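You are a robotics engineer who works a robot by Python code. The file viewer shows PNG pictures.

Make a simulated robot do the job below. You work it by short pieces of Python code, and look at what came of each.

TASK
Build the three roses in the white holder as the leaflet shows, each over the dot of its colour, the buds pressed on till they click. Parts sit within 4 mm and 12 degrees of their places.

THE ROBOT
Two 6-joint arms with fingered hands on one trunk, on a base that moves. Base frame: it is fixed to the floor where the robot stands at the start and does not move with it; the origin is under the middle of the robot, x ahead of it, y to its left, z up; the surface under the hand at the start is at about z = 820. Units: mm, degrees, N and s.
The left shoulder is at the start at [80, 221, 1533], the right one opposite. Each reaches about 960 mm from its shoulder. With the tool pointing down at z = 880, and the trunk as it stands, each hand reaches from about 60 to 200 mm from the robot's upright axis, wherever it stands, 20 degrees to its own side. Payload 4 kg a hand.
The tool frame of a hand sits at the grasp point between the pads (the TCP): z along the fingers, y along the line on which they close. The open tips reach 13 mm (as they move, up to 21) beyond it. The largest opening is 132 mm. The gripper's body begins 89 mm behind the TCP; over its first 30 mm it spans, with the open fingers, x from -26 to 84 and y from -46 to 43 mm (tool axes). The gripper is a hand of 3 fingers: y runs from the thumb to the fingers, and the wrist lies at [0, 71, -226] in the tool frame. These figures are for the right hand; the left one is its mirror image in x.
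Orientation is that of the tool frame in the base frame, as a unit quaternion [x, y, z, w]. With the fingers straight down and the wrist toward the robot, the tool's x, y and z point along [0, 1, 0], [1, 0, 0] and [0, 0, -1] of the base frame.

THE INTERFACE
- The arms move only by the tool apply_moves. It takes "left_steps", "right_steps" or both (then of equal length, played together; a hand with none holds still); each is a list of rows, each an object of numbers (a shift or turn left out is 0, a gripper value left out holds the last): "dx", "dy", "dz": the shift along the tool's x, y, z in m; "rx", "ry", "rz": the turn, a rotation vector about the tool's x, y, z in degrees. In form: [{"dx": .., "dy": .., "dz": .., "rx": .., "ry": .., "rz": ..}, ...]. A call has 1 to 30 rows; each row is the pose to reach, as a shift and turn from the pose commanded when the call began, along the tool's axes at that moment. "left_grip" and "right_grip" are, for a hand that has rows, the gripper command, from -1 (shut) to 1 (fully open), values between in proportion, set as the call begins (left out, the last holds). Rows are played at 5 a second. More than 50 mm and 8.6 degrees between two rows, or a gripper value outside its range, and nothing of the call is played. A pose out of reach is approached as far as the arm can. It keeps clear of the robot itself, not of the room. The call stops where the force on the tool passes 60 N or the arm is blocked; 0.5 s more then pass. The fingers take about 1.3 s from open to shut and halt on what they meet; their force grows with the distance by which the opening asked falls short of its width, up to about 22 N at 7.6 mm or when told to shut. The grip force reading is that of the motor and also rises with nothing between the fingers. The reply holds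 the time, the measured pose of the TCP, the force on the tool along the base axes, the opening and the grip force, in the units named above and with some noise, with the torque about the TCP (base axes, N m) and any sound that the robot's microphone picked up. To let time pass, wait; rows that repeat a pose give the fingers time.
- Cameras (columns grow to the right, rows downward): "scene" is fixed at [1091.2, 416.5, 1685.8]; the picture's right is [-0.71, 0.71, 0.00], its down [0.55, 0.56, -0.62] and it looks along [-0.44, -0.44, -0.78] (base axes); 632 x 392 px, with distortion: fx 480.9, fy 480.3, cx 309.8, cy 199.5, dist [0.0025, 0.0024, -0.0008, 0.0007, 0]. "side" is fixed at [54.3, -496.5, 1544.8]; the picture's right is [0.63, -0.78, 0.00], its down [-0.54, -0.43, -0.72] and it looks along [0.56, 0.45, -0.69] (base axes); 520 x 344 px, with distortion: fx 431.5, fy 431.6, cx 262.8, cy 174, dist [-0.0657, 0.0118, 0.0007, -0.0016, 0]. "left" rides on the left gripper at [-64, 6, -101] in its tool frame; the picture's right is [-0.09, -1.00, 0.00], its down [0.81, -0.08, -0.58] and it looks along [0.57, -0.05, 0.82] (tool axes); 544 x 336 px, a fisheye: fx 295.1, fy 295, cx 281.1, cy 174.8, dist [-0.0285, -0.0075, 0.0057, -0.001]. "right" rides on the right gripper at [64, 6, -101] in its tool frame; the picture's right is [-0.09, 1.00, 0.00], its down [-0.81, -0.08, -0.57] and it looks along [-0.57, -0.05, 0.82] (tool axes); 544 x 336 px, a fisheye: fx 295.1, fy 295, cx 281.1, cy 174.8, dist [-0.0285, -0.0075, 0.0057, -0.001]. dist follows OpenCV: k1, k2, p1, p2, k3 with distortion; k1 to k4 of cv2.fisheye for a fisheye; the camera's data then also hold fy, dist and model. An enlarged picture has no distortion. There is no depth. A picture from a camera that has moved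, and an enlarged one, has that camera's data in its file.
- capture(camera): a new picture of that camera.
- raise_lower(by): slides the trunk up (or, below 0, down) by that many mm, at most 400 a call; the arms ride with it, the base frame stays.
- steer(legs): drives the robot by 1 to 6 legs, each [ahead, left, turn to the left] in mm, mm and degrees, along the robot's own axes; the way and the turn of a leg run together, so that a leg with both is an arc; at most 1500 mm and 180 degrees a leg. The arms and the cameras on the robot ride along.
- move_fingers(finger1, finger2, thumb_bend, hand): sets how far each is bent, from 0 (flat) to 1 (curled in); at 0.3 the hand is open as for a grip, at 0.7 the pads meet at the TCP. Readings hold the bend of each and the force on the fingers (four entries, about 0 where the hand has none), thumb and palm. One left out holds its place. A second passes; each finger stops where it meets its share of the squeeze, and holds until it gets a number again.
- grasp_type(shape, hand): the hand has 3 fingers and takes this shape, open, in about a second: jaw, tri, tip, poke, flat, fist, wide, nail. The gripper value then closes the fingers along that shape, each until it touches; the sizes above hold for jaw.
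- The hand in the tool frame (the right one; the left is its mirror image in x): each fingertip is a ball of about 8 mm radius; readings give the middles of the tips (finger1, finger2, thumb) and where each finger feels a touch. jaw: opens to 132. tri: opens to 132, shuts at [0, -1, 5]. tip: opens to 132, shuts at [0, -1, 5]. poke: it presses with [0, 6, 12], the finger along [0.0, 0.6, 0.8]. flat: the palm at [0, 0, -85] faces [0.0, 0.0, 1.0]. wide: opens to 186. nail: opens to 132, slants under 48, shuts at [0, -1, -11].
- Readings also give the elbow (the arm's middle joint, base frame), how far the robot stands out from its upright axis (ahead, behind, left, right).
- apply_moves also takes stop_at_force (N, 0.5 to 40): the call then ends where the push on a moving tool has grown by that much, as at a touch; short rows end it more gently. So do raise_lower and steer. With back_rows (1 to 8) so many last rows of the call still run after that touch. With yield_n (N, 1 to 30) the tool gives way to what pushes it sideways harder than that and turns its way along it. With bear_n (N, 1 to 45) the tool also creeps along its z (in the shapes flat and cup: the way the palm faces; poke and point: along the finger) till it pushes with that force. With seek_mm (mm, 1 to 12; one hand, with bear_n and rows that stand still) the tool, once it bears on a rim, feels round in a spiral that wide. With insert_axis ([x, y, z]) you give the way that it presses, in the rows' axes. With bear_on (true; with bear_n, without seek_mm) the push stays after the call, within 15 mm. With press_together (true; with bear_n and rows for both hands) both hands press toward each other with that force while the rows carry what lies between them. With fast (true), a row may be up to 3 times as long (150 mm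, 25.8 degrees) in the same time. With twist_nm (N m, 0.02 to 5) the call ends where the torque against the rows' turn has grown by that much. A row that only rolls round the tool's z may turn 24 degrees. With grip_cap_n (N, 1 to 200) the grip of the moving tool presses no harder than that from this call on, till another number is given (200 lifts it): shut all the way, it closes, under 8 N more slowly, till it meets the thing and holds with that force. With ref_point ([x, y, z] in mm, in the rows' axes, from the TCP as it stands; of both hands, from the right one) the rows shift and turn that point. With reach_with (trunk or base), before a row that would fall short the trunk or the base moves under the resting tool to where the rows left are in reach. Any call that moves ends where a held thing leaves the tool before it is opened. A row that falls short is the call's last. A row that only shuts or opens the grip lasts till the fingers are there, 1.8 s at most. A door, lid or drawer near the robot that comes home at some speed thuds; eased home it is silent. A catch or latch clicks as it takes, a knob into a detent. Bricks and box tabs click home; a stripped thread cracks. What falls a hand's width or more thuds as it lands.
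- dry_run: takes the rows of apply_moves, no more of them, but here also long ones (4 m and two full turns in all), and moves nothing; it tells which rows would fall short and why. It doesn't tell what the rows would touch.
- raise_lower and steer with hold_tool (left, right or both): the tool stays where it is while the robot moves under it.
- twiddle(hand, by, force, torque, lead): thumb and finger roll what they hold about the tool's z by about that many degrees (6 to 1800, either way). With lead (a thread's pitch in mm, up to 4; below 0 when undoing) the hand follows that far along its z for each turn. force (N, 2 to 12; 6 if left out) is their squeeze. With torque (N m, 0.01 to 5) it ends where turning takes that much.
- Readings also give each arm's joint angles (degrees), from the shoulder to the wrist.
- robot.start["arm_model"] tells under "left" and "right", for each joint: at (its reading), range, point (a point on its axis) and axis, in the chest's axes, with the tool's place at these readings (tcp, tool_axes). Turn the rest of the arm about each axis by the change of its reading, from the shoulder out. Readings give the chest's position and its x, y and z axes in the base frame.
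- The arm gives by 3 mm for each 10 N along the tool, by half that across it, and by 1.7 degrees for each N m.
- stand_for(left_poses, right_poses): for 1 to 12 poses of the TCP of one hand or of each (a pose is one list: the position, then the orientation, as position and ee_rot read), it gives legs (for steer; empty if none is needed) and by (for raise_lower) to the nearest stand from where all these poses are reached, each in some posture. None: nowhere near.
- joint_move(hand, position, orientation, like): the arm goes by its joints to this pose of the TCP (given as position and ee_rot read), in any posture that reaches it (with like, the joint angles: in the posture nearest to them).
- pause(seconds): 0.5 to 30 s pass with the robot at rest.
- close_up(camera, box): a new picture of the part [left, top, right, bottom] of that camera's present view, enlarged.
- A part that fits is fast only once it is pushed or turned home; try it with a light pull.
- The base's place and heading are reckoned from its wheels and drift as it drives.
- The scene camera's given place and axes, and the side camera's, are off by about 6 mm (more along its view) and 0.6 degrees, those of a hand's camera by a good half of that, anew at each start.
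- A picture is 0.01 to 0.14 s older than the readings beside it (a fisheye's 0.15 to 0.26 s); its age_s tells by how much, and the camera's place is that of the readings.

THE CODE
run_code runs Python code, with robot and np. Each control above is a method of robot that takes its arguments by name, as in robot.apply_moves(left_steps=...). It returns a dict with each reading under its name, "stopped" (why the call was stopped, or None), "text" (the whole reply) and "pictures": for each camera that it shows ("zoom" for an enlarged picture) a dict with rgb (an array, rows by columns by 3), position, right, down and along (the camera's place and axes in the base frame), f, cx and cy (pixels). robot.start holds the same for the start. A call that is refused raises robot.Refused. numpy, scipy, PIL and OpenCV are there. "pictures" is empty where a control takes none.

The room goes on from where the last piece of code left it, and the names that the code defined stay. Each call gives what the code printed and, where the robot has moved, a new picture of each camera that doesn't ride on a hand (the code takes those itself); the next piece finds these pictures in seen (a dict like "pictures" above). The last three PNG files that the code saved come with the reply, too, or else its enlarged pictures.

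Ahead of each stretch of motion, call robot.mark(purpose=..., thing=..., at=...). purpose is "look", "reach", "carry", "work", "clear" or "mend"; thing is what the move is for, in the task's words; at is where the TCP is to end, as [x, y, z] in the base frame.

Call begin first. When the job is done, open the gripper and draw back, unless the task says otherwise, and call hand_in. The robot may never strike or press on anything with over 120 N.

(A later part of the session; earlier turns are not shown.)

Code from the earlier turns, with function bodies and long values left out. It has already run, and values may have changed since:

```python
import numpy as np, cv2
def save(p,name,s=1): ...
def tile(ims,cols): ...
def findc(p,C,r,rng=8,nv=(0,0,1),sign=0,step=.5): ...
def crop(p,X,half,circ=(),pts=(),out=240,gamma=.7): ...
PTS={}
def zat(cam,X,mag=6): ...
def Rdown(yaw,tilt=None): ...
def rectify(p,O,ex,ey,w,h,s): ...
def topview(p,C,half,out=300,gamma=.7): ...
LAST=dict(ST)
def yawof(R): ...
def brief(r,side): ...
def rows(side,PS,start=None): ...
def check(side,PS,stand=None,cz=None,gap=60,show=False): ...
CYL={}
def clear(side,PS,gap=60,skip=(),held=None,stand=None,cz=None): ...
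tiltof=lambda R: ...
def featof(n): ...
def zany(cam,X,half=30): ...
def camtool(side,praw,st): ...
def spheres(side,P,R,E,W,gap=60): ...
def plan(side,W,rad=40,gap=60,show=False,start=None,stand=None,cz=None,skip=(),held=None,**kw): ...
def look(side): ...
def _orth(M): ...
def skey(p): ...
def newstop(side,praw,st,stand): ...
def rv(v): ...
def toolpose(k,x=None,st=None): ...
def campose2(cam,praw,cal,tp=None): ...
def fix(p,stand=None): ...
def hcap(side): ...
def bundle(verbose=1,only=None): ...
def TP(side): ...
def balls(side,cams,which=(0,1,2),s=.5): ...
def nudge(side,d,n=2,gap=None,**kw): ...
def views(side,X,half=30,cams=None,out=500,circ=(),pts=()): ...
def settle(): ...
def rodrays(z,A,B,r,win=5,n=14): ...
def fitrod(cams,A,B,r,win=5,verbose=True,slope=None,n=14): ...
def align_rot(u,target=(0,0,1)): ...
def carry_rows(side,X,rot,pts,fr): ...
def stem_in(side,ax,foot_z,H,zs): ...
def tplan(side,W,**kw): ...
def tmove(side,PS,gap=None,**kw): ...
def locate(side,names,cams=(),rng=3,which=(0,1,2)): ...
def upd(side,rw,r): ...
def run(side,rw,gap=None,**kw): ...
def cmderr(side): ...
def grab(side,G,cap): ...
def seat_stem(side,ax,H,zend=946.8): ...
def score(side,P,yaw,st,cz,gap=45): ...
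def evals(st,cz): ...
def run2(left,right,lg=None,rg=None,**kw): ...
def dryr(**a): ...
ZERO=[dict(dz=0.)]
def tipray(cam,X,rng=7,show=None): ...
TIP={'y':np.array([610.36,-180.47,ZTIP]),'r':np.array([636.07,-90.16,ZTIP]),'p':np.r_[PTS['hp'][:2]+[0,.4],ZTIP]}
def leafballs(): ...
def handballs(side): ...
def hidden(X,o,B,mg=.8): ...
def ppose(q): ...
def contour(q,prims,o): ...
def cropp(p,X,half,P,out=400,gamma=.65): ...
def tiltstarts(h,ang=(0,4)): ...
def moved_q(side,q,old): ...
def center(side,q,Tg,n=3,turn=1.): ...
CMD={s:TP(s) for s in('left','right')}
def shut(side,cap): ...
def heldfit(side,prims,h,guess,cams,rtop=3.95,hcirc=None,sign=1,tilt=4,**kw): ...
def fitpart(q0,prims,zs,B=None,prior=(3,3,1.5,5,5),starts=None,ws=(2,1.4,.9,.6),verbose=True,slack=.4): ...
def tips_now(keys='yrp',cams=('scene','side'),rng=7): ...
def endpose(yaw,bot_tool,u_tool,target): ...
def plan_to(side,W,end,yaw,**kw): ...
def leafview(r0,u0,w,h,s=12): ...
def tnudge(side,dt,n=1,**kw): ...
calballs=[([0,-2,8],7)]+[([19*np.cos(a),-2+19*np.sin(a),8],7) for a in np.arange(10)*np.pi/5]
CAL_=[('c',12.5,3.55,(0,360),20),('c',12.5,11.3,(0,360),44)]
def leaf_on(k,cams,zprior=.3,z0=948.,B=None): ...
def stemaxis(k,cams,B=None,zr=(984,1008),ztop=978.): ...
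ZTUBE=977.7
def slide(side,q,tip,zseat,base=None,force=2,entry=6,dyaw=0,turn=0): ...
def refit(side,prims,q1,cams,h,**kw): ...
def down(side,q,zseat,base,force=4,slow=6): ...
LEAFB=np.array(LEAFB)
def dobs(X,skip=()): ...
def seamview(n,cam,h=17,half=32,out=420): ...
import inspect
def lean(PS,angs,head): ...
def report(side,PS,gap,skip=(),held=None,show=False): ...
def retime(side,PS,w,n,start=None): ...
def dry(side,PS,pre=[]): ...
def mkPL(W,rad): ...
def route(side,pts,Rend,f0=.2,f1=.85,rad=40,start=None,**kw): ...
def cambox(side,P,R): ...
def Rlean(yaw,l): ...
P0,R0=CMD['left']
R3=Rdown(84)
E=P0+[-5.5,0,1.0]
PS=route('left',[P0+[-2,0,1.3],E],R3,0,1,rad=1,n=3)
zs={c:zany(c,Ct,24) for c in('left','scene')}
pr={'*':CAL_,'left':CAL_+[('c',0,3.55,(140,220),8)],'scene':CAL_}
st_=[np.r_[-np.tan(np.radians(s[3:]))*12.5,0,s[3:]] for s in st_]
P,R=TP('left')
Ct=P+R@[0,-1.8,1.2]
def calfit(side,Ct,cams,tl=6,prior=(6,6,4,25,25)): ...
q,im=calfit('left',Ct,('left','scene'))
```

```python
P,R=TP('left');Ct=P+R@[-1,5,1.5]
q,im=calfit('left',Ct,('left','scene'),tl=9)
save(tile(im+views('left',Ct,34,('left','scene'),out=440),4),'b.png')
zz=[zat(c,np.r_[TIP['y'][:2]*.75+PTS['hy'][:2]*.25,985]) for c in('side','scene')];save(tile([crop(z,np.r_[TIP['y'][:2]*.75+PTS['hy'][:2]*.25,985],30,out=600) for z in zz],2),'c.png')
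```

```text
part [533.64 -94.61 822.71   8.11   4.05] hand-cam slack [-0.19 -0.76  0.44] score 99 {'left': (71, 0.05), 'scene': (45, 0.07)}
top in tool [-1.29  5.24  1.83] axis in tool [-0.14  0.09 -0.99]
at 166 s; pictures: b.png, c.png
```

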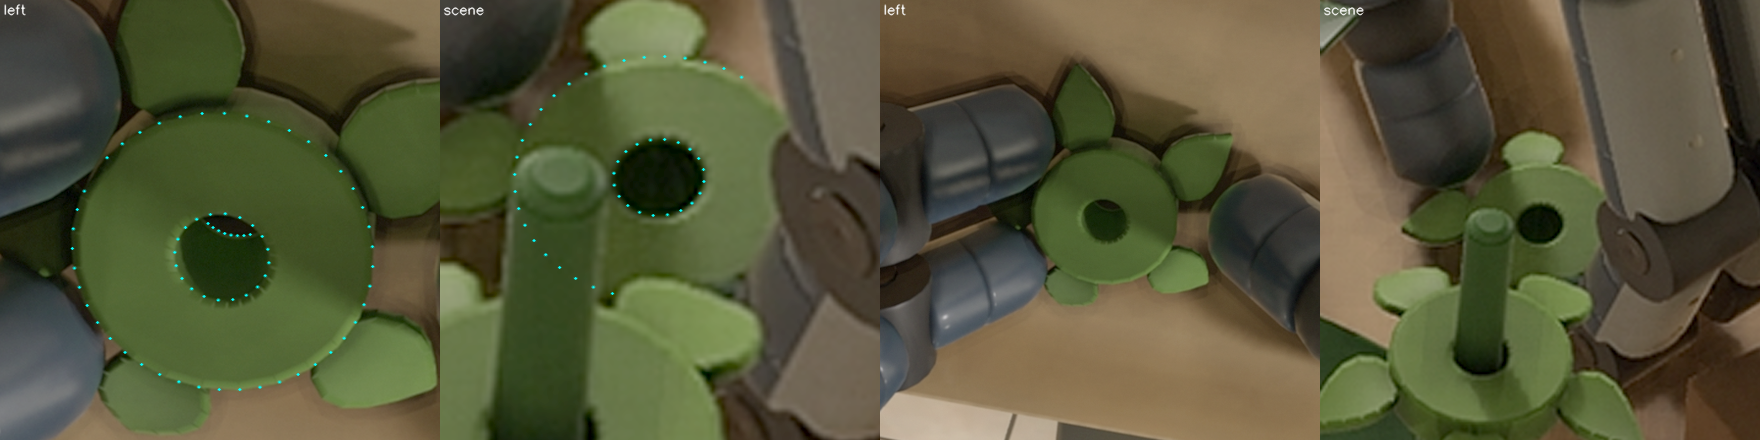

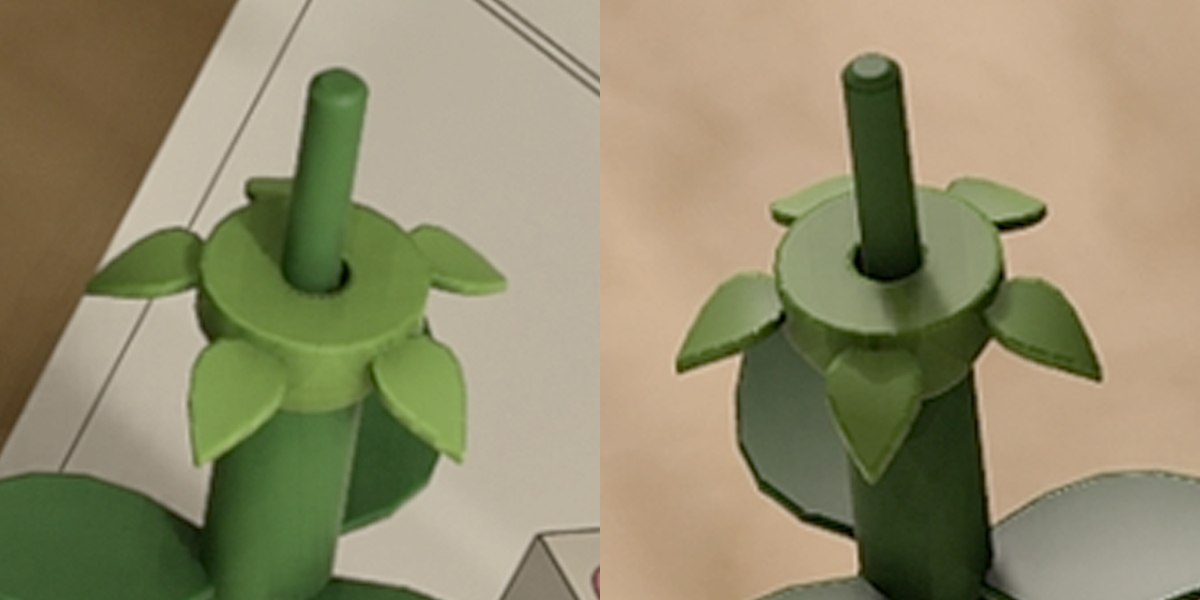

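```python
shut('left',6);settle();brief(LAST|{'stopped':None},'left')
ims=locate('left',[],cams=('left',),which=(0,))
P,R=TP('left');q,im=calfit('left',P+R@[-1.3,2,1.8],('left','scene'),tl=9)
O,u=ppose(q);bt=R.T@(O-P);ut=R.T@u;print(bt,ut)
save(tile(im+[topview(zany('left',O+u*8,32),O+u*7,30,440)],3),'b.png')
end=endpose(109,bt,ut,TIP['r']+[0,0,7]);print(end[0],tiltof(end[1]),yawof(end[1]))
cmderr('left');p=CMD['left'][0];E=end[0]+[1.,0,0]
PS=route('left',[p+[-4,0,12],p+[-14,0,60],(528,-98,1000),(560,-96,1054),E+[0,0,17],E],end[1],.3,.85,rad=[6,30,40,30,12,0],v0=5)
for P_,R_ in PS[:7]:
    X=cambox('left',P_,R_);print(P_.round(1),round(tiltof(R_),1),round((np.linalg.norm(X[:,None]-LEAFB[None,:,:3],axis=2)-LEAFB[None,:,3]).min(),1),round((np.linalg.norm(X[:,:2]-PTS['hr'][:2],axis=1)-6.5).min(),1))
report('left',PS,19,held=calballs,skip=('calA',));ok=dry('left',PS)
seat=[(end[0]-[0,0,d],end[1]) for d in(20,42)];print(clear('left',seat,19,skip=('rr',)),clear('left',seat,45,skip=('rr',)));check('left',seat)
```

```text
left t 167.4 stop: None | p [532.7 -99.3 837.4] yaw 84.2 tilt 0.32 F [0.0, 0.5, 0.7] gap 18.4 grip 6.0 ff [3.1, 3.5, 0.0, 0.0, 6.6, 0.0] q [-51.5, -29.1, 0.0, 94.8, 43.7, -49.6, 100.0] cz 1583.4
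   > left_mean force: [0.23, -0.03, 0.46]
   > left_touch: [[-10.2, 13.1, 7.9], [11.5, 14.4, 5.2], [0.2, -12.7, 4.7]]
   > right_mean force: [-0.07, -0.13, 0.12]
   > left joints allow a turn about the tool's z of: [310.0, -20.0]
[[-11.7, 16.5, 4.6], [12.1, 17.9, 4.2], [-0.1, -17.2, 3.4]]
left t 167.9 stop: None | p [532.7 -99.3 837.4] yaw 84.2 tilt 0.32 F [-0.3, -0.4, 0.0] gap 18.4 grip 6.4 ff [3.2, 3.6, 0.0, 0.0, 6.6, 0.0] q [-51.5, -29.1, 0.0, 94.8, 43.7, -49.6, 100.0] cz 1583.4
   > left_mean force: [-0.25, -0.63, 0.06]
   > left_touch: [[-10.2, 12.7, 8.0], [11.1, 13.4, 4.3], [0.0, -12.8, 5.5]]
   > right_mean force: [0.1, -0.15, -0.08]
left 0 off [ 0.03  0.85 -0.1 ] e 0.04
true [533.56 -98.82 836.86] yaw 84.11 tilt 0.31 x [-0. -0. -0.  0.  0.  0.]
part [533.34 -96.33 822.68   8.31   4.54] hand-cam slack [-0.22 -0.77  0.53] score 93 {'left': (68, 0.06), 'scene': (42, 0.08)}
top in tool [-1.2   3.61  1.87] axis in tool [-0.14  0.1  -0.99]
[ 0.54  2.4  14.19] [-0.14  0.1  -0.99]
[ 636.37  -94.4  1034.33] 9.742449773805019 109.38825402602953
true-cmd [-0.05 -1.59 -0.35] [ 0.18 -0.25  0.11]
[532.2 -97.2 841.5] 0.0 1.5 12.5
[529.5 -97.2 850.5] 0.0 5.4 15.2
[526.4 -97.2 864.5] 0.0 12.2 18.2
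[522.9 -97.2 883.4] 0.0 24.4 21.8
[521.3 -97.3 907.6] 0.0 43.8 23.4
[522.8 -97.5 936.7] 0.3 69.9 22.3
[525.9 -97.8 970.6] 1.9 103.8 22.2
left rows 14 joint margin 12@8 leaflet 132@0 max dq 14 end q [-48. -26.   0. 128.  14. -70. 142.]
   clear [('leaves', (-2, 0)), ('rr', (3, 13)), ('rack', (13, 0)), ('inP', (17, 0))] steps 40 7.6
dry: every row is in reach
[('leaves', (13, 1)), ('ry_', (30, 1)), ('ry', (32, 1)), ('rp_', (38, 1))] [('leaves', (14, 1)), ('ry_', (25, 1)), ('ry', (30, 1)), ('rp_', (33, 1))]
left rows 2 joint margin 22@0 leaflet 113@1 max dq 4 end q [-48. -27.   0. 122.  15. -63. 140.]
at 168 s; pictures: scene, side, b.png
```

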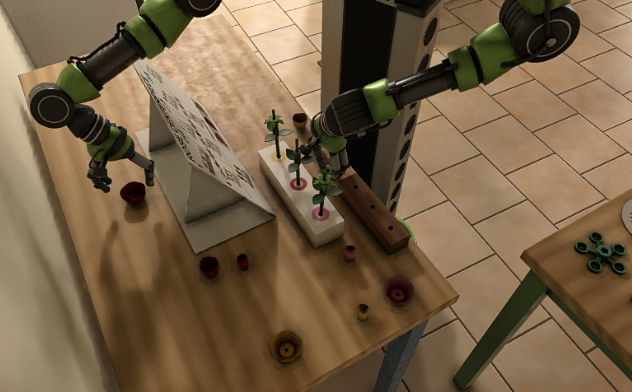

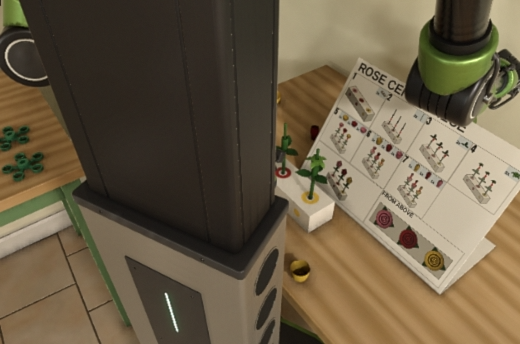

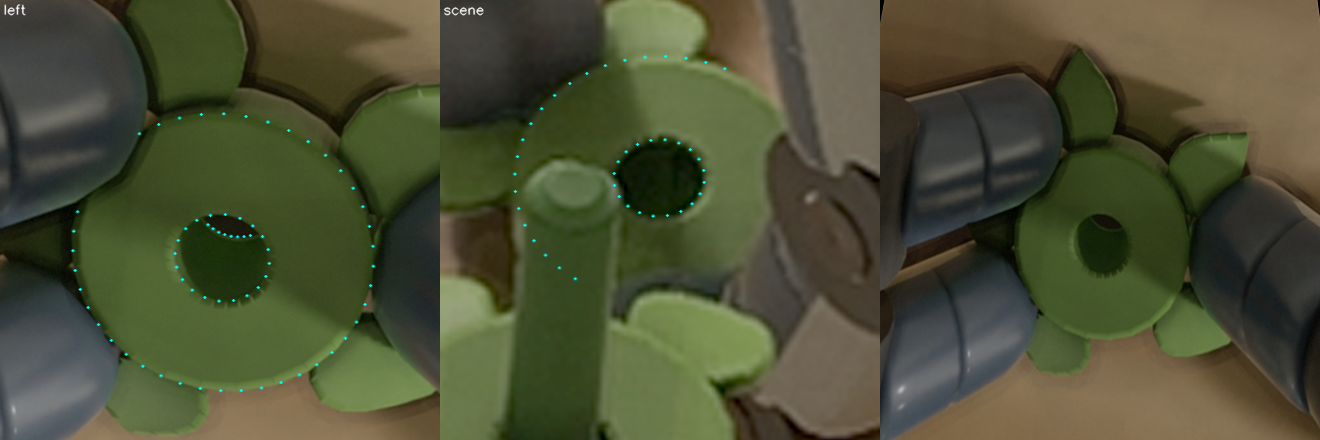

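```python
end=endpose(111,bt,ut,TIP['r']+[0,0,7]);E=end[0]+[1.,0,0]
PS=route('left',[p+[-4,0,12],p+[-14,0,60],(528,-98,1000),(560,-96,1054),E+[0,0,17],E],end[1],.25,.88,rad=[6,30,40,30,12,0],v0=5)
report('left',PS,19,held=calballs,skip=('calA',))
if dry('left',PS):
    robot.mark(purpose='carry',thing='last calyx to the red stem',at=[float(v) for v in E])
    r=run('left',rows('left',PS,start=CMD['left']));settle()
    if not r['stopped']:
        CYL.pop('calA',None)
        ims=locate('left',['hy','hr','hp'],cams=('left',),which=(0,))
        P,R=TP('left');zs={c:zany(c,P+R@[-1.2,3.6,1.9],30) for c in('left','scene','side')}
        C=findc(zs['left'],P+R@[-1.2,3.6,1.9],3.55,3,sign=1)
        q,im=fitpart(np.r_[C-[0,0,12.5],0,0],{'*':CAL_,'left':CAL_+[('c',0,3.55,(155,205),6)]},zs,handballs('left')*[1,1,1,.93],starts=tiltstarts(12.5,(0,3)))
        print('top in tool',R.T@(q[:3]+ppose(q)[1]*12.5-P),'bottom-tip',q[:3]-TIP['r'])
        save(tile(im,3),'b.png');save(tile(views('left',TIP['r']+[0,0,5],30,('left','scene','side'),out=440,pts=[TIP['r']]),3),'a.png')
```

```text
left rows 14 joint margin 12@8 leaflet 132@0 max dq 14 end q [-48. -26.   0. 128.  13. -69. 145.]
   clear [('leaves', (-2, 0)), ('rr', (3, 13)), ('rack', (13, 0)), ('inP', (17, 0))] steps 40 7.1
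dry: every row is in reach
left t 171.1 stop: None | p [ 635.8  -96.7 1033.6] yaw 111.3 tilt 9.66 F [0.0, 0.1, -0.2] gap 18.3 grip 5.9 ff [2.1, 4.0, 0.0, 0.0, 6.9, 0.1] q [-49.4, -26.7, 0.0, 128.3, 12.2, -68.5, 145.3] cz 1583.4
   > left_touch: [[-11.7, 12.2, 8.5], [10.4, 13.2, 4.8], [0.1, -12.2, 5.5]]
   > left joints allow a turn about the tool's z of: [70.0, -20.0]
   hy [-1.09 -0.52] r 18.88 e 0.02 
   hr [-1.01 -0.5 ] r 18.88 e 0.01 
   hp [-0.97 -0.34] r 18.91 e 0.02 
left 0 off [ 0.15  0.48 -0.12] e 0.06
true [ 637.65  -96.75 1032.91] yaw 111.26 tilt 9.71 x [ 0.03 -0.06  0.01  0.77  0.34 -0.22]
part [ 637.13  -93.54 1018.13    0.7     1.48] hand-cam slack [-0.06 -0.3   0.19] score 132 {'left': (64, 0.12), 'scene': (47, 0.07), 'side': (60, 0.1)}
top in tool [-0.57  3.18  2.71] bottom-tip [ 0.63 -3.16  4.63]
at 172 s; pictures: scene, side, b.png, a.png
```

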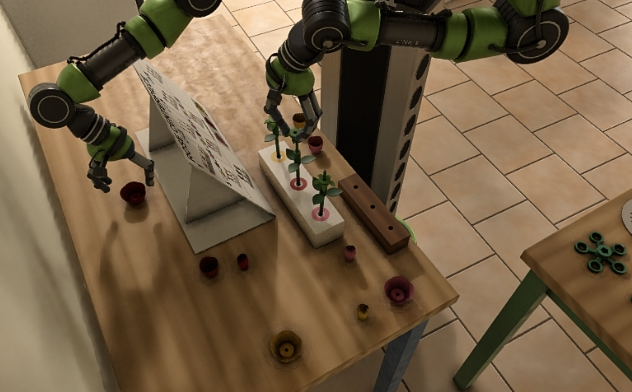

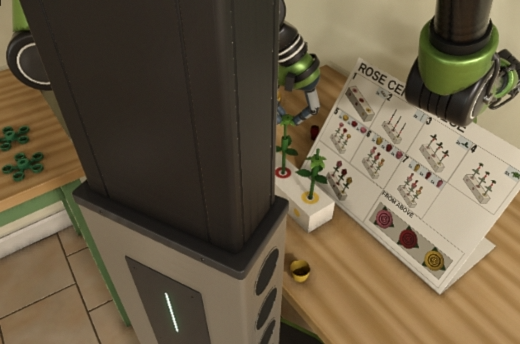

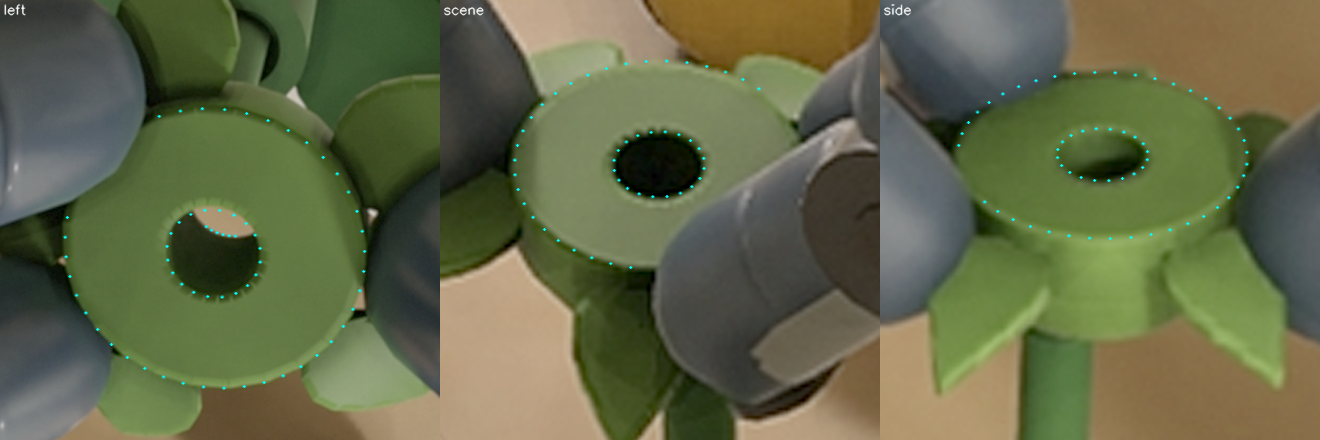

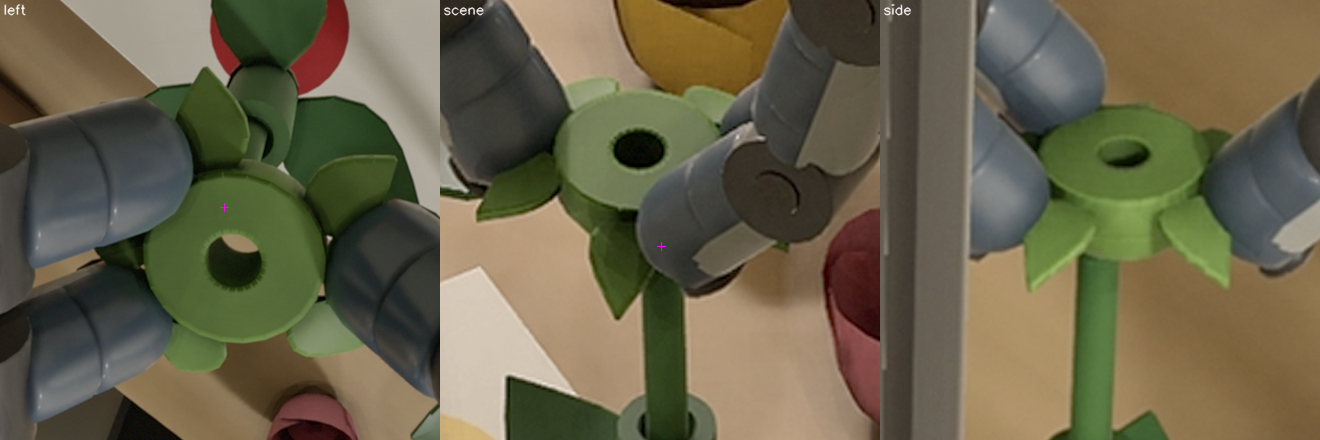

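```python
def calfit3(side,q1,cams):
    zs={c:zany(c,q1[:3]+[0,0,10],30) for c in cams};zs={c:z for c,z in zs.items() if z is not None}
    C=findc(zs[side],q1[:3]+[0,0,12.5],3.55,2.5,sign=1)
    return fitpart(np.r_[C-[0,0,12.5]-np.r_[np.radians(q1[3:5])*12.5,0],q1[3:5]],{'*':CAL_,side:CAL_+[('c',0,3.55,(155,205),6)]},zs,handballs(side)*[1,1,1,.93],ws=(1.4,.9,.6))
old=TP('left');robot.mark(purpose='carry',thing='last calyx onto the red stem',at=[float(v) for v in old[0]+[-.6,3.2,-40]])
center('left',q,TIP['r']+[0,0,3.8],n=2);settle()
ims=locate('left',['hy','hr','hp'])
q,im=calfit3('left',moved_q('left',q,old),('left','scene','side'));P,R=TP('left')
print('top in tool',R.T@(q[:3]+ppose(q)[1]*12.5-P),'bottom-tip',q[:3]-TIP['r'])
save(tile(im,3),'b.png')
```

```text
left t 172.3 stop: None | p [ 635.2  -93.7 1030.5] yaw 111.5 tilt 11.46 F [-0.9, 0.6, -0.7] gap 18.3 grip 6.0 ff [2.0, 4.1, 0.0, 0.0, 7.0, 0.0] q [-50.8, -26.9, 0.0, 128.2, 9.8, -68.3, 146.4] cz 1583.4
   > left_touch: [[-11.4, 12.1, 9.3], [10.6, 13.0, 4.8], [-0.2, -12.0, 5.6]]
   > left joints allow a turn about the tool's z of: [70.0, -10.0]
   hy [-0.43 -0.34] r 18.86 e 0.02 
   hr [-0.32 -0.45] r 18.84 e 0.01 
   hp [-0.28 -0.53] r 18.91 e 0.02 
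true [ 637.25  -93.33 1031.34] yaw 111.42 tilt 11.44 x [ 0.03 -0.03  0.03  0.28  0.32  0.12]
part [ 636.77  -89.82 1016.56   -0.06    0.27] hand-cam slack [ 0.01 -0.23  0.06] score 130 {'left': (64, 0.11), 'scene': (47, 0.07), 'side': (60, 0.1)}
top in tool [-0.4   3.2   2.78] bottom-tip [0.27 0.56 3.06]
at 173 s; pictures: scene, side, b.png
```

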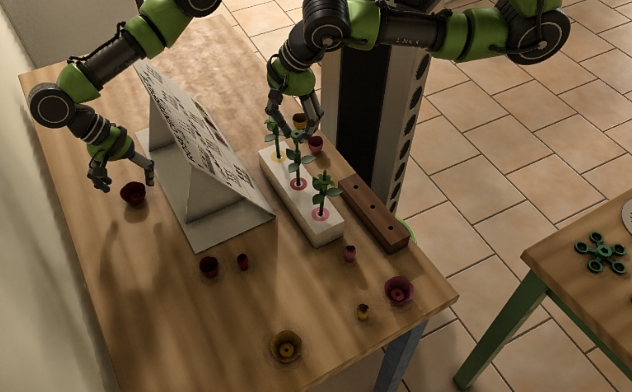

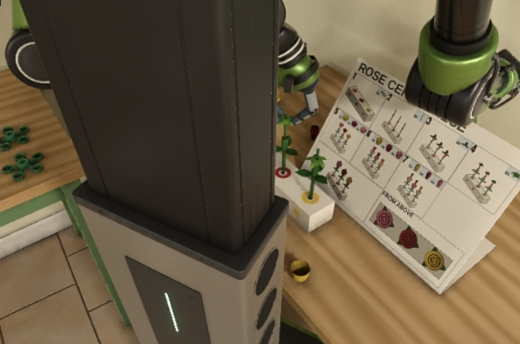

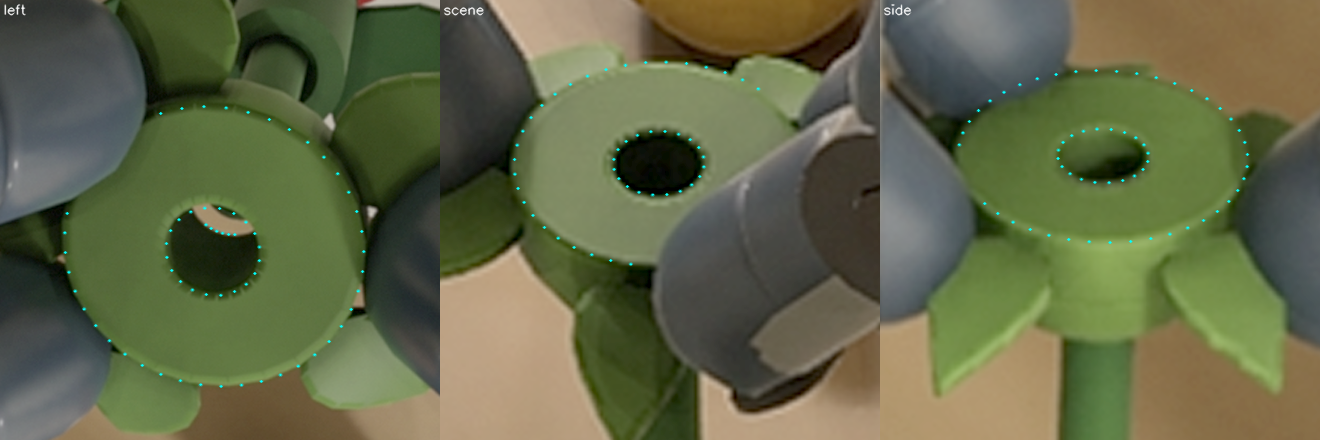

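```python
old=TP('left');r=slide('left',q,TIP['r']+[0,-.1,0],ZTUBE+.2,base=np.r_[PTS['hr'][:2],ZTUBE],force=3.5);settle()
ims=locate('left',['hy','hr','hp'])
q,im=calfit3('left',moved_q('left',q,old),('left','scene','side'));P,R=TP('left')
print('top in tool',R.T@(q[:3]+ppose(q)[1]*12.5-P),'bottom-hole',q[:3]-np.r_[PTS['hr'][:2],ZTUBE])
save(tile(im,3),'b.png');save(tile(views('left',q[:3]+[0,0,10],40,('left','scene','side'),out=440),3),'a.png')
```

```text
left t 175.8 stop: None | p [634.4 -93.4 993.4] yaw 111.5 tilt 11.37 F [0.0, 0.6, 0.2] gap 18.8 grip 5.8 ff [2.1, 4.5, 0.0, 0.0, 7.3, 0.0] q [-50.8, -27.3, 0.0, 122.1, 10.3, -61.9, 145.2] cz 1583.4
   > left_touch: [[-10.9, 11.7, 8.9], [10.9, 12.9, 4.3], [0.5, -12.2, 4.7]]
   > left joints allow a turn about the tool's z of: [80.0, -10.0]
   hy [-1.34 -0.33] r 18.96 e 0.05 
   hr [-1.09 -0.75] r 18.57 e 0.11 REJECTED
   hp [-1.19 -0.49] r 18.88 e 0.02 
true [636.33 -92.81 993.49] yaw 111.44 tilt 11.46 x [ 0.03 -0.06  0.03  1.08  0.29  0.06]
part [635.75 -89.6  978.98   0.98   1.01] hand-cam slack [ 0.24 -0.07  0.2 ] score 108 {'left': (63, 0.14), 'scene': (47, 0.12), 'side': (61, 0.13)}
top in tool [-0.51  3.06  2.51] bottom-hole [-0.37  0.02  1.28]
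at 176 s; pictures: scene, side, b.png, a.png
```

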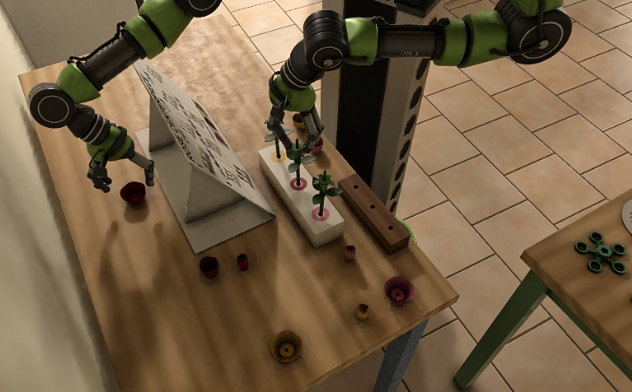

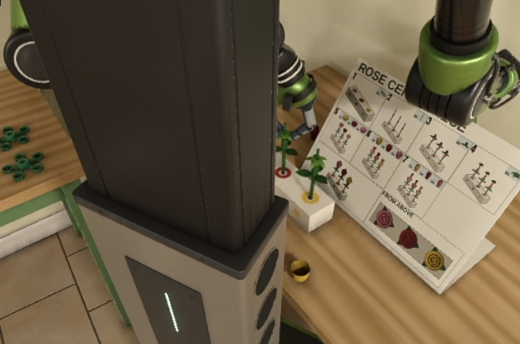

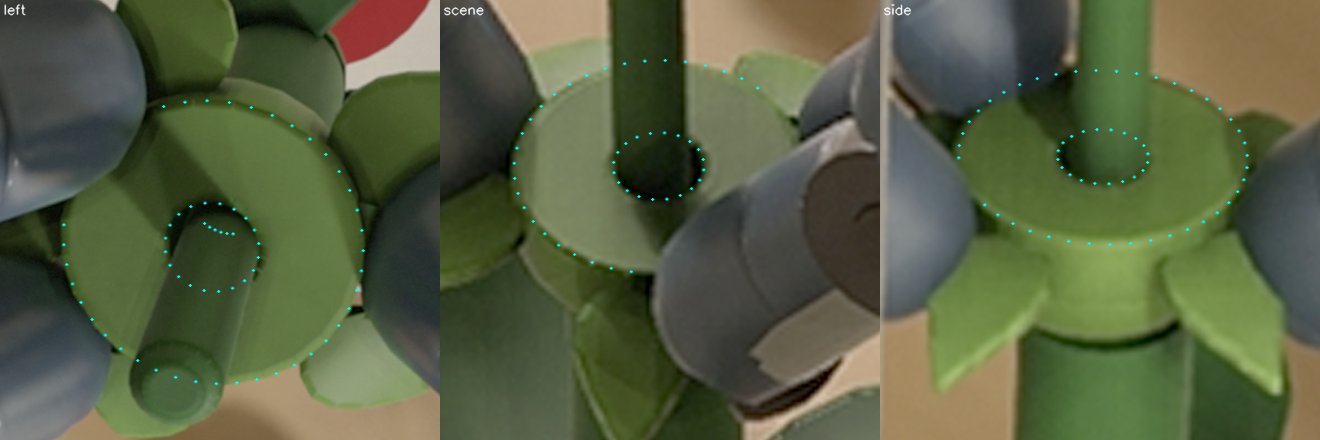

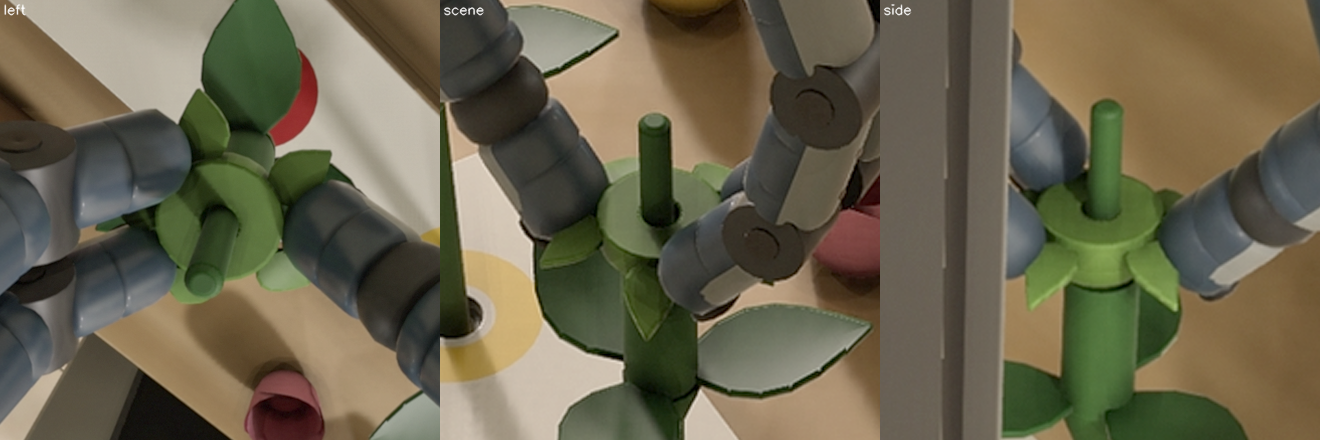

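```python
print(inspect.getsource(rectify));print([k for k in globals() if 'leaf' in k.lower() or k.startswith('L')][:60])
z=robot.close_up(camera='side',box=[360,195,460,285])['pictures']['zoom'];save(z,'a.png',2.5)
ims=locate('right',['outR'],cams=('right','scene'),rng=5)
X=PTS['outR']+[0,0,10];save(tile(views('right',X,42,('right','scene'),out=560)+[seamview('outR','right',17,34,560)],3),'b.png')
```

```text
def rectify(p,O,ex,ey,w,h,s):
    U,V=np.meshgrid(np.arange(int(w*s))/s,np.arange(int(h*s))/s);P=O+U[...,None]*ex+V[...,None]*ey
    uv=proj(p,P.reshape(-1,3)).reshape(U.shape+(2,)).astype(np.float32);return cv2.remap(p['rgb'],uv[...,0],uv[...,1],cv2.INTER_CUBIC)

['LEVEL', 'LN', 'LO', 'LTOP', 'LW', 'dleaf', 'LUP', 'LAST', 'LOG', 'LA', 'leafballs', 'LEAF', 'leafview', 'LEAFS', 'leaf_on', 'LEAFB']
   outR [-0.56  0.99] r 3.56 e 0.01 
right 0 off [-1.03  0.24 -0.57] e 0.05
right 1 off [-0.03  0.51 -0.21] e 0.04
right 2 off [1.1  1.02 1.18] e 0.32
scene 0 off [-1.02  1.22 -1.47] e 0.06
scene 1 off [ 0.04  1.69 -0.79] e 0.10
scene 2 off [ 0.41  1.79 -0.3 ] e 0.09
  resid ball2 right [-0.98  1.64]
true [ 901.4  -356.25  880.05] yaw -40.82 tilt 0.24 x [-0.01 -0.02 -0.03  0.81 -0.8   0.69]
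at 176 s; pictures: a.png, b.png
```

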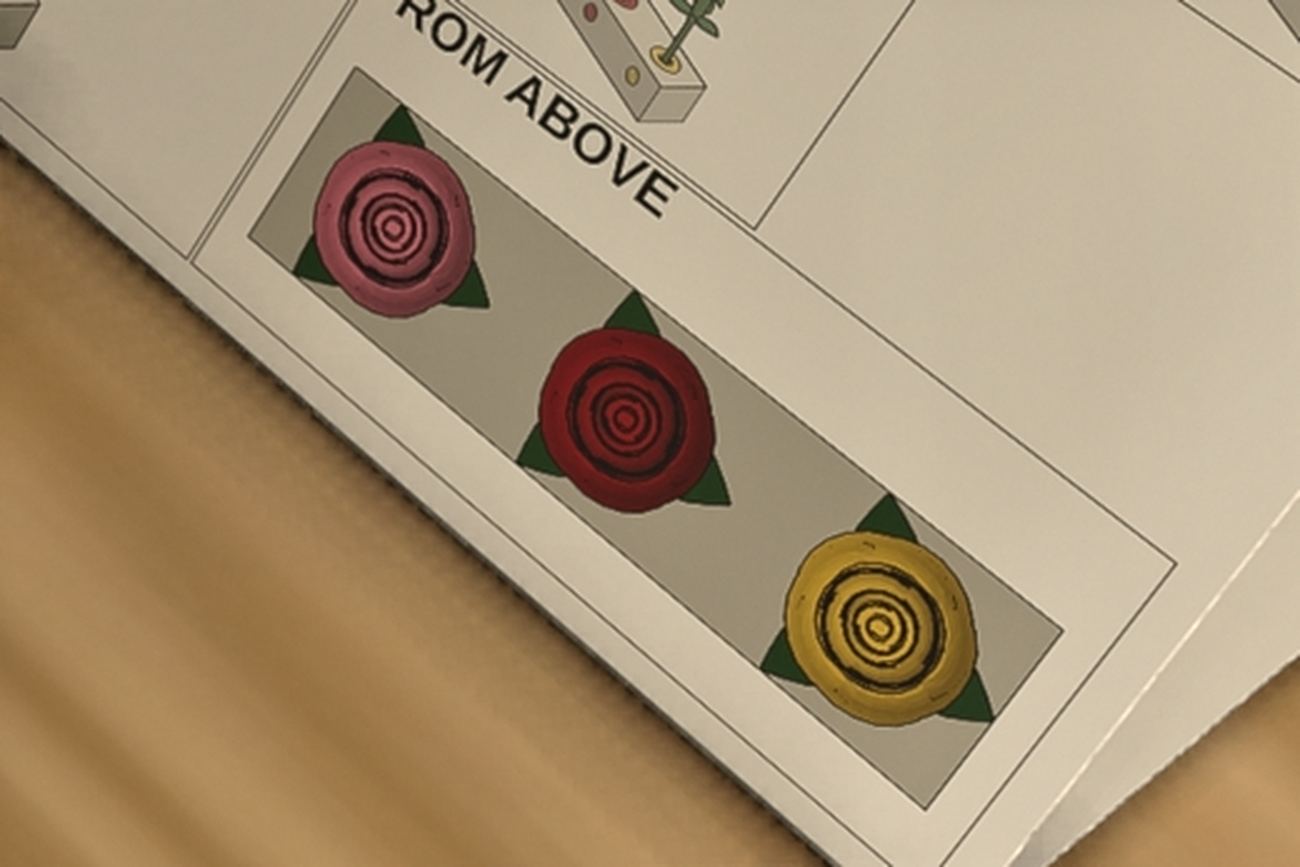

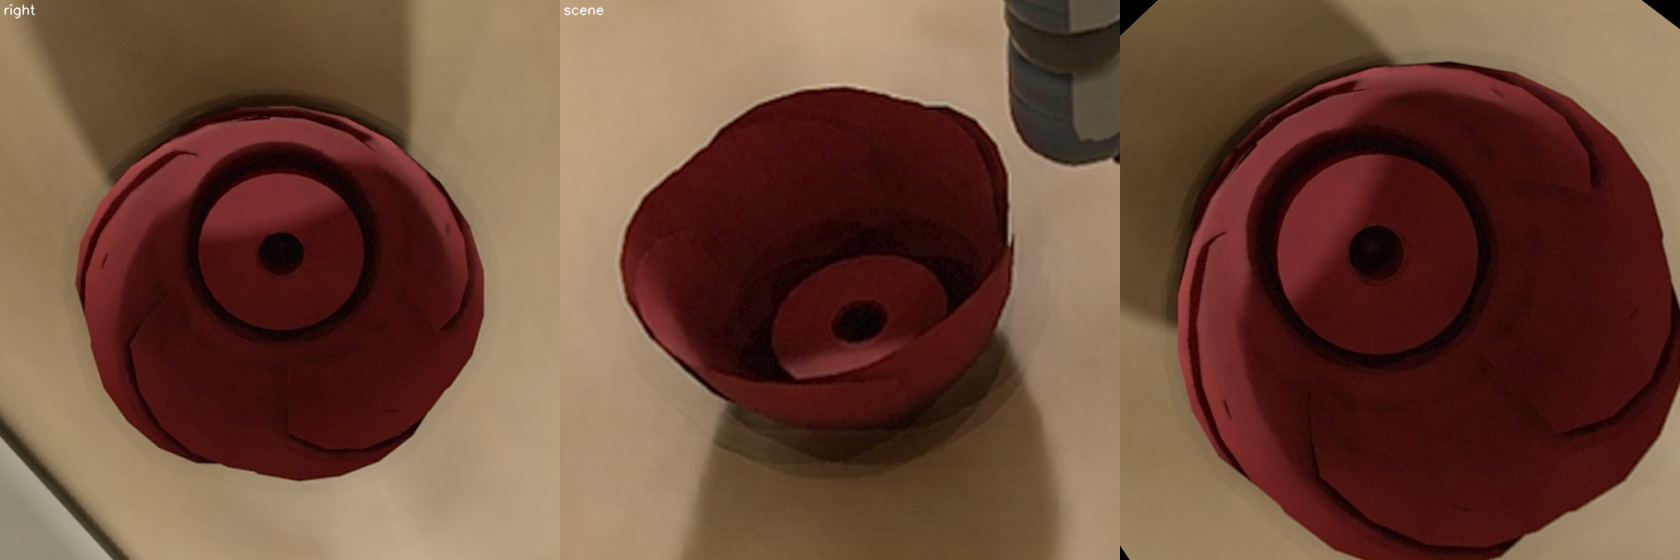

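```python
CYL['rr_']=(PTS['hr'][0],PTS['hr'][1],26,991);cmderr('left');cmderr('right')
ZB=844.8
def bowlG(n,yaw): R=Rdown(yaw);return np.r_[PTS[n][:2],ZB]-R@[0,.4,0]
GP=bowlG('outP',104);p,R0=CMD['left'];s0=(p-[0,0,1.2],R0)
PL=[(p-[0,0,.7],R0),s0]+route('left',[p+[0,0,62],(660,10,1060),(GP[0],GP[1]-25,985),GP+[0,0,75],GP+[0,0,.5]],Rdown(104),.12,.5,rad=[25,60,50,30,0],start=s0,v0=7)
report('left',PL,76,skip=('rr','rr_'));print(clear('left',PL[5:],76))
P,R=TP('right');GR=bowlG('outR',-40.8);e=GR-P;pr,Rr=CMD['right'];print(e)
PR=route('right',[pr+[e[0],e[1],-14],pr+e],Rdown(-41),rad=8,acc=4,v1=2);report('right',PR,76)
rl=rows('left',PL,start=CMD['left']);rr=rows('right',PR,start=CMD['right']);rr=ZERO*(len(rl)-len(rr))+rr
print(robot.dry_run(left_steps=rl,right_steps=rr)['text'].split('\n')[0])
```

```text
true-cmd [ 0.23 -1.28 -1.26] [ 0.16  0.07 -0.08]
true-cmd [ 2.37 -0.03  0.05] [-0.02 -0.24  0.18]
left rows 20 joint margin 4@12 leaflet 108@1 max dq 15 end q [ 33.  -5.   0.  79.  34. -95.  56.]
   clear [('outP', (8, 18)), ('rp', (14, 9)), ('leaves', (20, 1)), ('rp_', (21, 1))] steps 40 3.5
[('outP', (8, 13)), ('rp', (14, 4)), ('rr', (30, 1)), ('rp_', (31, 5))]
[ -2.67   0.3  -35.25]
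right rows 7 joint margin 7@0 leaflet 15@6 max dq 2 end q [  16.   16.    0.   52.   23. -102.   34.]
   clear [('outR', (6, 3)), ('leaflet', (15, 6)), ('wall', (62, 0)), ('inR', (206, 6))] steps 8 0.0
every row is in reach
at 176 s; pictures: scene, side
```

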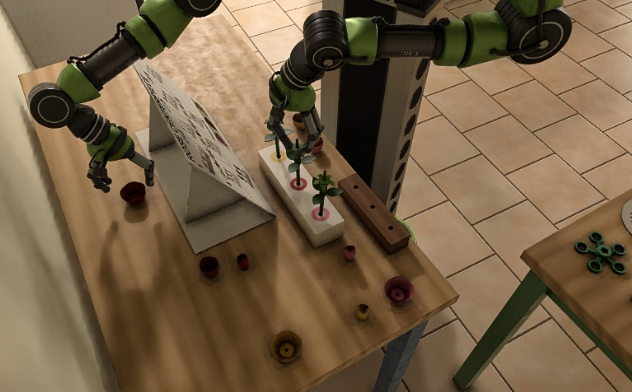

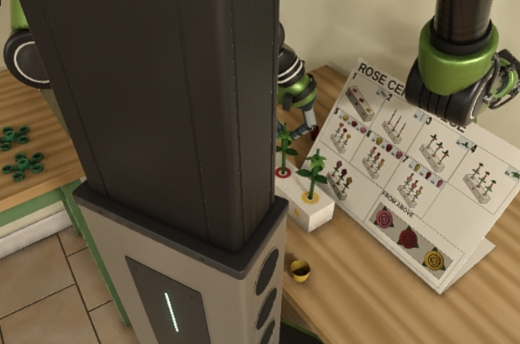

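```python
for n in('outP','outY','outR'): CYL[n]=(PTS[n][0],PTS[n][1],29,850)
PL=[(p-[0,0,.7],R0),s0]+route('left',[p+[0,0,62],(662,35,1062),(GP[0],GP[1]-22,985),GP+[0,0,75],GP+[0,0,.5]],Rdown(104),.12,.5,rad=[25,60,50,30,0],start=s0,v0=7)
report('left',PL,76,skip=('rr','rr_'))
rl=rows('left',PL,start=CMD['left']);rr=rows('right',PR,start=CMD['right']);rr=rr+[rr[-1]]*(len(rl)-len(rr))
t=robot.dry_run(left_steps=rl,right_steps=rr)['text'].split('\n')[0];print(t)
if 'every row' in t:
    robot.mark(purpose='reach',thing='pink outer petals (left hand, after letting go of the calyx) and red outer petals (right hand)',at=[float(v) for v in GP])
    run2(rl,rr,76,None);settle()
    ims=locate('left',['outP'],rng=5)+locate('right',['outR'],rng=5)
    for s,n in(('left','outP'),('right','outR')): P,R=TP(s);print(s,'hub in tool',R.T@(PTS[n]-P))
    ims2=tips_now('yrp');print({k:(TIP[k]-PTS['h'+k])[:2] for k in 'yrp'})
    X=np.r_[PTS['hr'][:2],985]
    save(tile(views('left',PTS['outP']+[0,0,10],55,('left',),out=440)+views('right',PTS['outR']+[0,0,10],55,('right',),out=440)+views('left',X,45,('scene','side'),out=440),4),'b.png')
```

```text
left rows 20 joint margin 3@12 leaflet 108@1 max dq 15 end q [ 33.  -5.   0.  79.  34. -95.  56.]
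   clear [('outP', (9, 19)), ('leaves', (20, 1)), ('rp', (21, 9)), ('rp_', (21, 1))] steps 40 3.5
every row is in reach
left t 180.9 stop: None | p [667.4 220.5 845.1] yaw 104.4 tilt 0.16 F [0.9, 0.4, -0.4] gap 76.7 grip 0.0 ff [0.1, 0.0, 0.0, 0.0, 0.0, 0.0] q [33.7, -6.0, 0.0, 79.2, 33.7, -95.1, 55.7] cz 1583.8
   > left joints allow a turn about the tool's z of: [240.0, -100.0]
   > right joints allow a turn about the tool's z of: [130.0, -210.0]
right t 180.9 stop: None | p [ 896.4 -355.4  844.5] yaw -40.7 tilt 0.26 F [0.3, 0.2, -0.1] gap 76.4 grip 0.0 ff [0.0, 0.0, 0.0, 0.1, 0.0, 0.0] q [15.8, 15.0, 0.0, 53.5, 22.8, -101.5, 33.9] cz 1583.8
   > left joints allow a turn about the tool's z of: [240.0, -100.0]
   > right joints allow a turn about the tool's z of: [130.0, -210.0]
   outP [-1.59 -0.1 ] r 3.55 e 0.01 
true [669.34 220.58 844.59] yaw 104.17 tilt 0.17 x [-0.   -0.01 -0.    1.17  0.01 -0.5 ]
   outR [-0.97  0.34] r 3.57 e 0.01 
true [ 897.61 -356.35  844.1 ] yaw -40.81 tilt 0.18 x [-0.   -0.01 -0.    0.81 -0.35 -0.14]
left hub in tool [ 0.05  1.87 17.46]
right hub in tool [ 1.01  0.94 16.95]
y [('scene', array([ 0.51, -5.98]), np.float64(0.81), 0.08), ('side', array([ 0.43, -5.74]), np.float64(1.0), 0.11)]
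r [('scene', array([ 0.26, -0.83]), np.float64(0.89), 0.1), ('side', array([ 0.31, -0.66]), np.float64(1.0), 0.18)]
p [('scene', array([-3.6 ,  6.07]), np.float64(1.0), 0.09)]
{'y': array([ 0.47, -5.86]), 'r': array([ 0.28, -0.75]), 'p': array([-3.6 ,  6.07])}
at 181 s; pictures: scene, side, b.png
```

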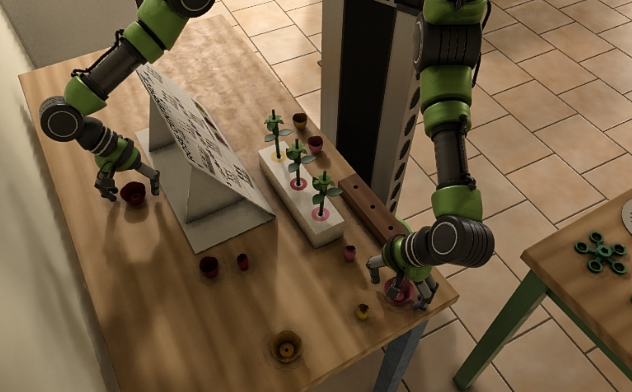

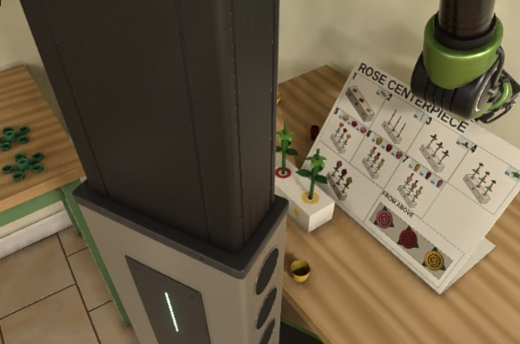

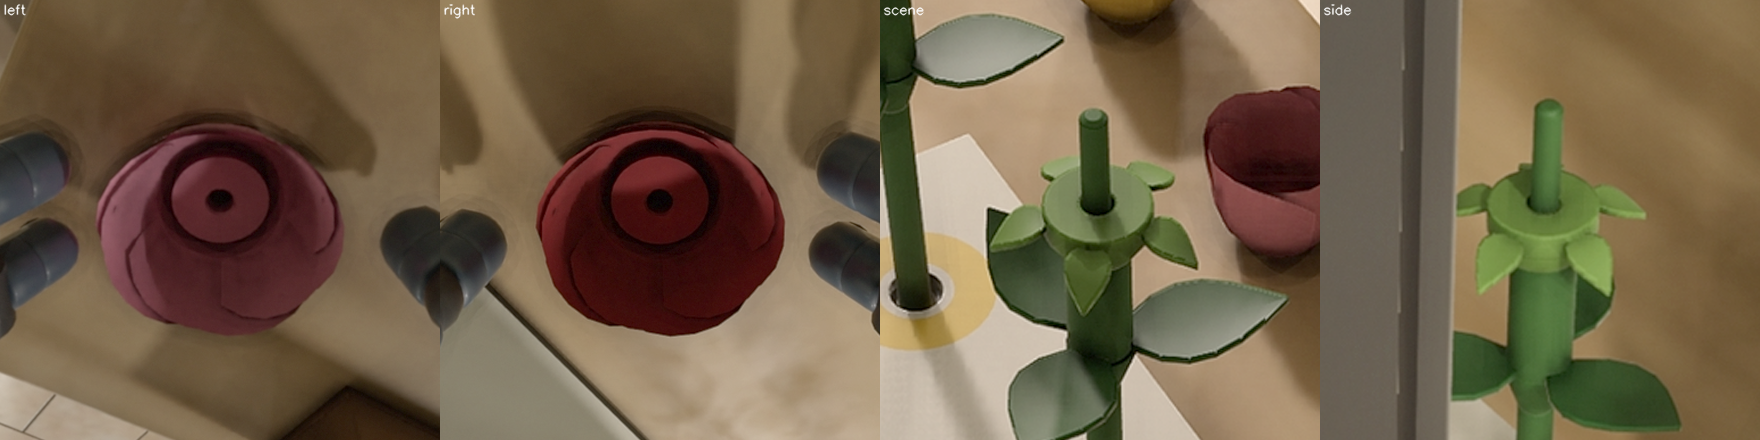

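```python
robot.mark(purpose='reach',thing='pink and red outer petals',at=[float(v) for v in TP('left')[0]])
run2([dict(dy=.001)],[dict(dx=.0006,dy=.0003)],0,0,grip_cap_n=6);settle()
for s in('left','right'): brief(LAST|{'stopped':None},s);print(LAST[s+'_fingertips'])
locate('left',[],cams=('left',),which=(0,));locate('right',[],cams=('right',),which=(0,))
ims=[]
for s,n in(('left','outP'),('right','outR')): ims+=views(s,PTS[n]+[0,0,10],45,(s,'scene'),out=440)
save(tile(ims,4),'b.png');save(tile(ims2,5),'a.png')
```

```text
left t 183.2 stop: None | p [666.6 220.6 843.9] yaw 104.4 tilt 0.16 F [-0.4, -0.2, 0.2] gap 45.8 grip 5.9 ff [2.8, 2.6, 0.0, 0.0, 5.1, 0.0] q [33.9, -6.0, 0.0, 79.0, 33.6, -95.1, 55.4] cz 1583.8
   > left_touch: [[-10.6, 25.2, 2.9], [8.8, 24.3, 2.9], [-1.6, -25.9, 0.5]]
   > right_touch: [[10.1, 26.8, 3.0], [-9.1, 26.0, 2.9], [0.8, -25.3, 2.7]]
   > left joints allow a turn about the tool's z of: [240.0, -100.0]
   > right joints allow a turn about the tool's z of: [130.0, -210.0]
right t 183.2 stop: None | p [ 897.3 -355.7  843.8] yaw -40.7 tilt 0.26 F [-0.3, 0.1, -0.2] gap 46.7 grip 5.9 ff [2.5, 2.4, 0.0, 0.1, 4.8, 0.0] q [15.8, 15.2, 0.0, 53.4, 22.8, -101.5, 34.0] cz 1583.8
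   > left_touch: [[-10.6, 25.2, 2.9], [8.8, 24.3, 2.9], [-1.6, -25.9, 0.5]]
   > right_touch: [[10.1, 26.8, 3.0], [-9.1, 26.0, 2.9], [0.8, -25.3, 2.7]]
   > left joints allow a turn about the tool's z of: [240.0, -100.0]
   > right joints allow a turn about the tool's z of: [130.0, -210.0]
left t 183.7 stop: None | p [666.6 220.6 843.9] yaw 104.4 tilt 0.16 F [0.0, 0.1, -0.1] gap 45.5 grip 6.0 ff [2.8, 2.7, 0.1, 0.0, 5.2, 0.0] q [33.9, -6.0, 0.0, 79.0, 33.6, -95.1, 55.4] cz 1583.8
   > left_mean force: [-0.17, -0.44, -0.1]
   > left_touch: [[-9.7, 23.9, 2.6], [8.8, 24.2, 3.2], [-2.3, -26.0, 1.1]]
   > right_mean force: [-0.3, -0.39, 0.12]
   > right_touch: [[9.5, 25.9, 3.3], [-8.9, 26.4, 3.0], [1.0, -25.5, 1.6]]
[[-11.6, 30.3, 5.8], [12.5, 30.4, 5.6], [-0.8, -32.4, 3.1]]
right t 183.7 stop: None | p [ 897.3 -355.7  843.8] yaw -40.7 tilt 0.26 F [-0.9, -0.5, -0.7] gap 46.6 grip 6.2 ff [2.6, 2.3, 0.0, 0.1, 5.0, 0.0] q [15.8, 15.2, 0.0, 53.4, 22.8, -101.5, 34.0] cz 1583.8
   > left_mean force: [-0.17, -0.44, -0.1]
   > left_touch: [[-9.7, 23.9, 2.6], [8.8, 24.2, 3.2], [-2.3, -26.0, 1.1]]
   > right_mean force: [-0.3, -0.39, 0.12]
   > right_touch: [[9.5, 25.9, 3.3], [-8.9, 26.4, 3.0], [1.0, -25.5, 1.6]]
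[[11.7, 32.2, 4.2], [-11.9, 30.9, 5.0], [-0.8, -30.3, 3.3]]
left 0 off [-1.61  3.29  0.04] e 0.23
  resid ball0 left [3.21 1.75]
true [668.48 220.55 844.27] yaw 104.16 tilt 0.12 x [-0.  0.  0.  0.  0.  0.]
right 0 off [0.87 0.88 0.21] e 0.25
  resid ball0 right [-0.81  0.95]
true [ 897.5  -356.08  844.28] yaw -40.83 tilt 0.19 x [-0.  0.  0.  0.  0.  0.]
at 184 s; pictures: scene, side, b.png, a.png
```

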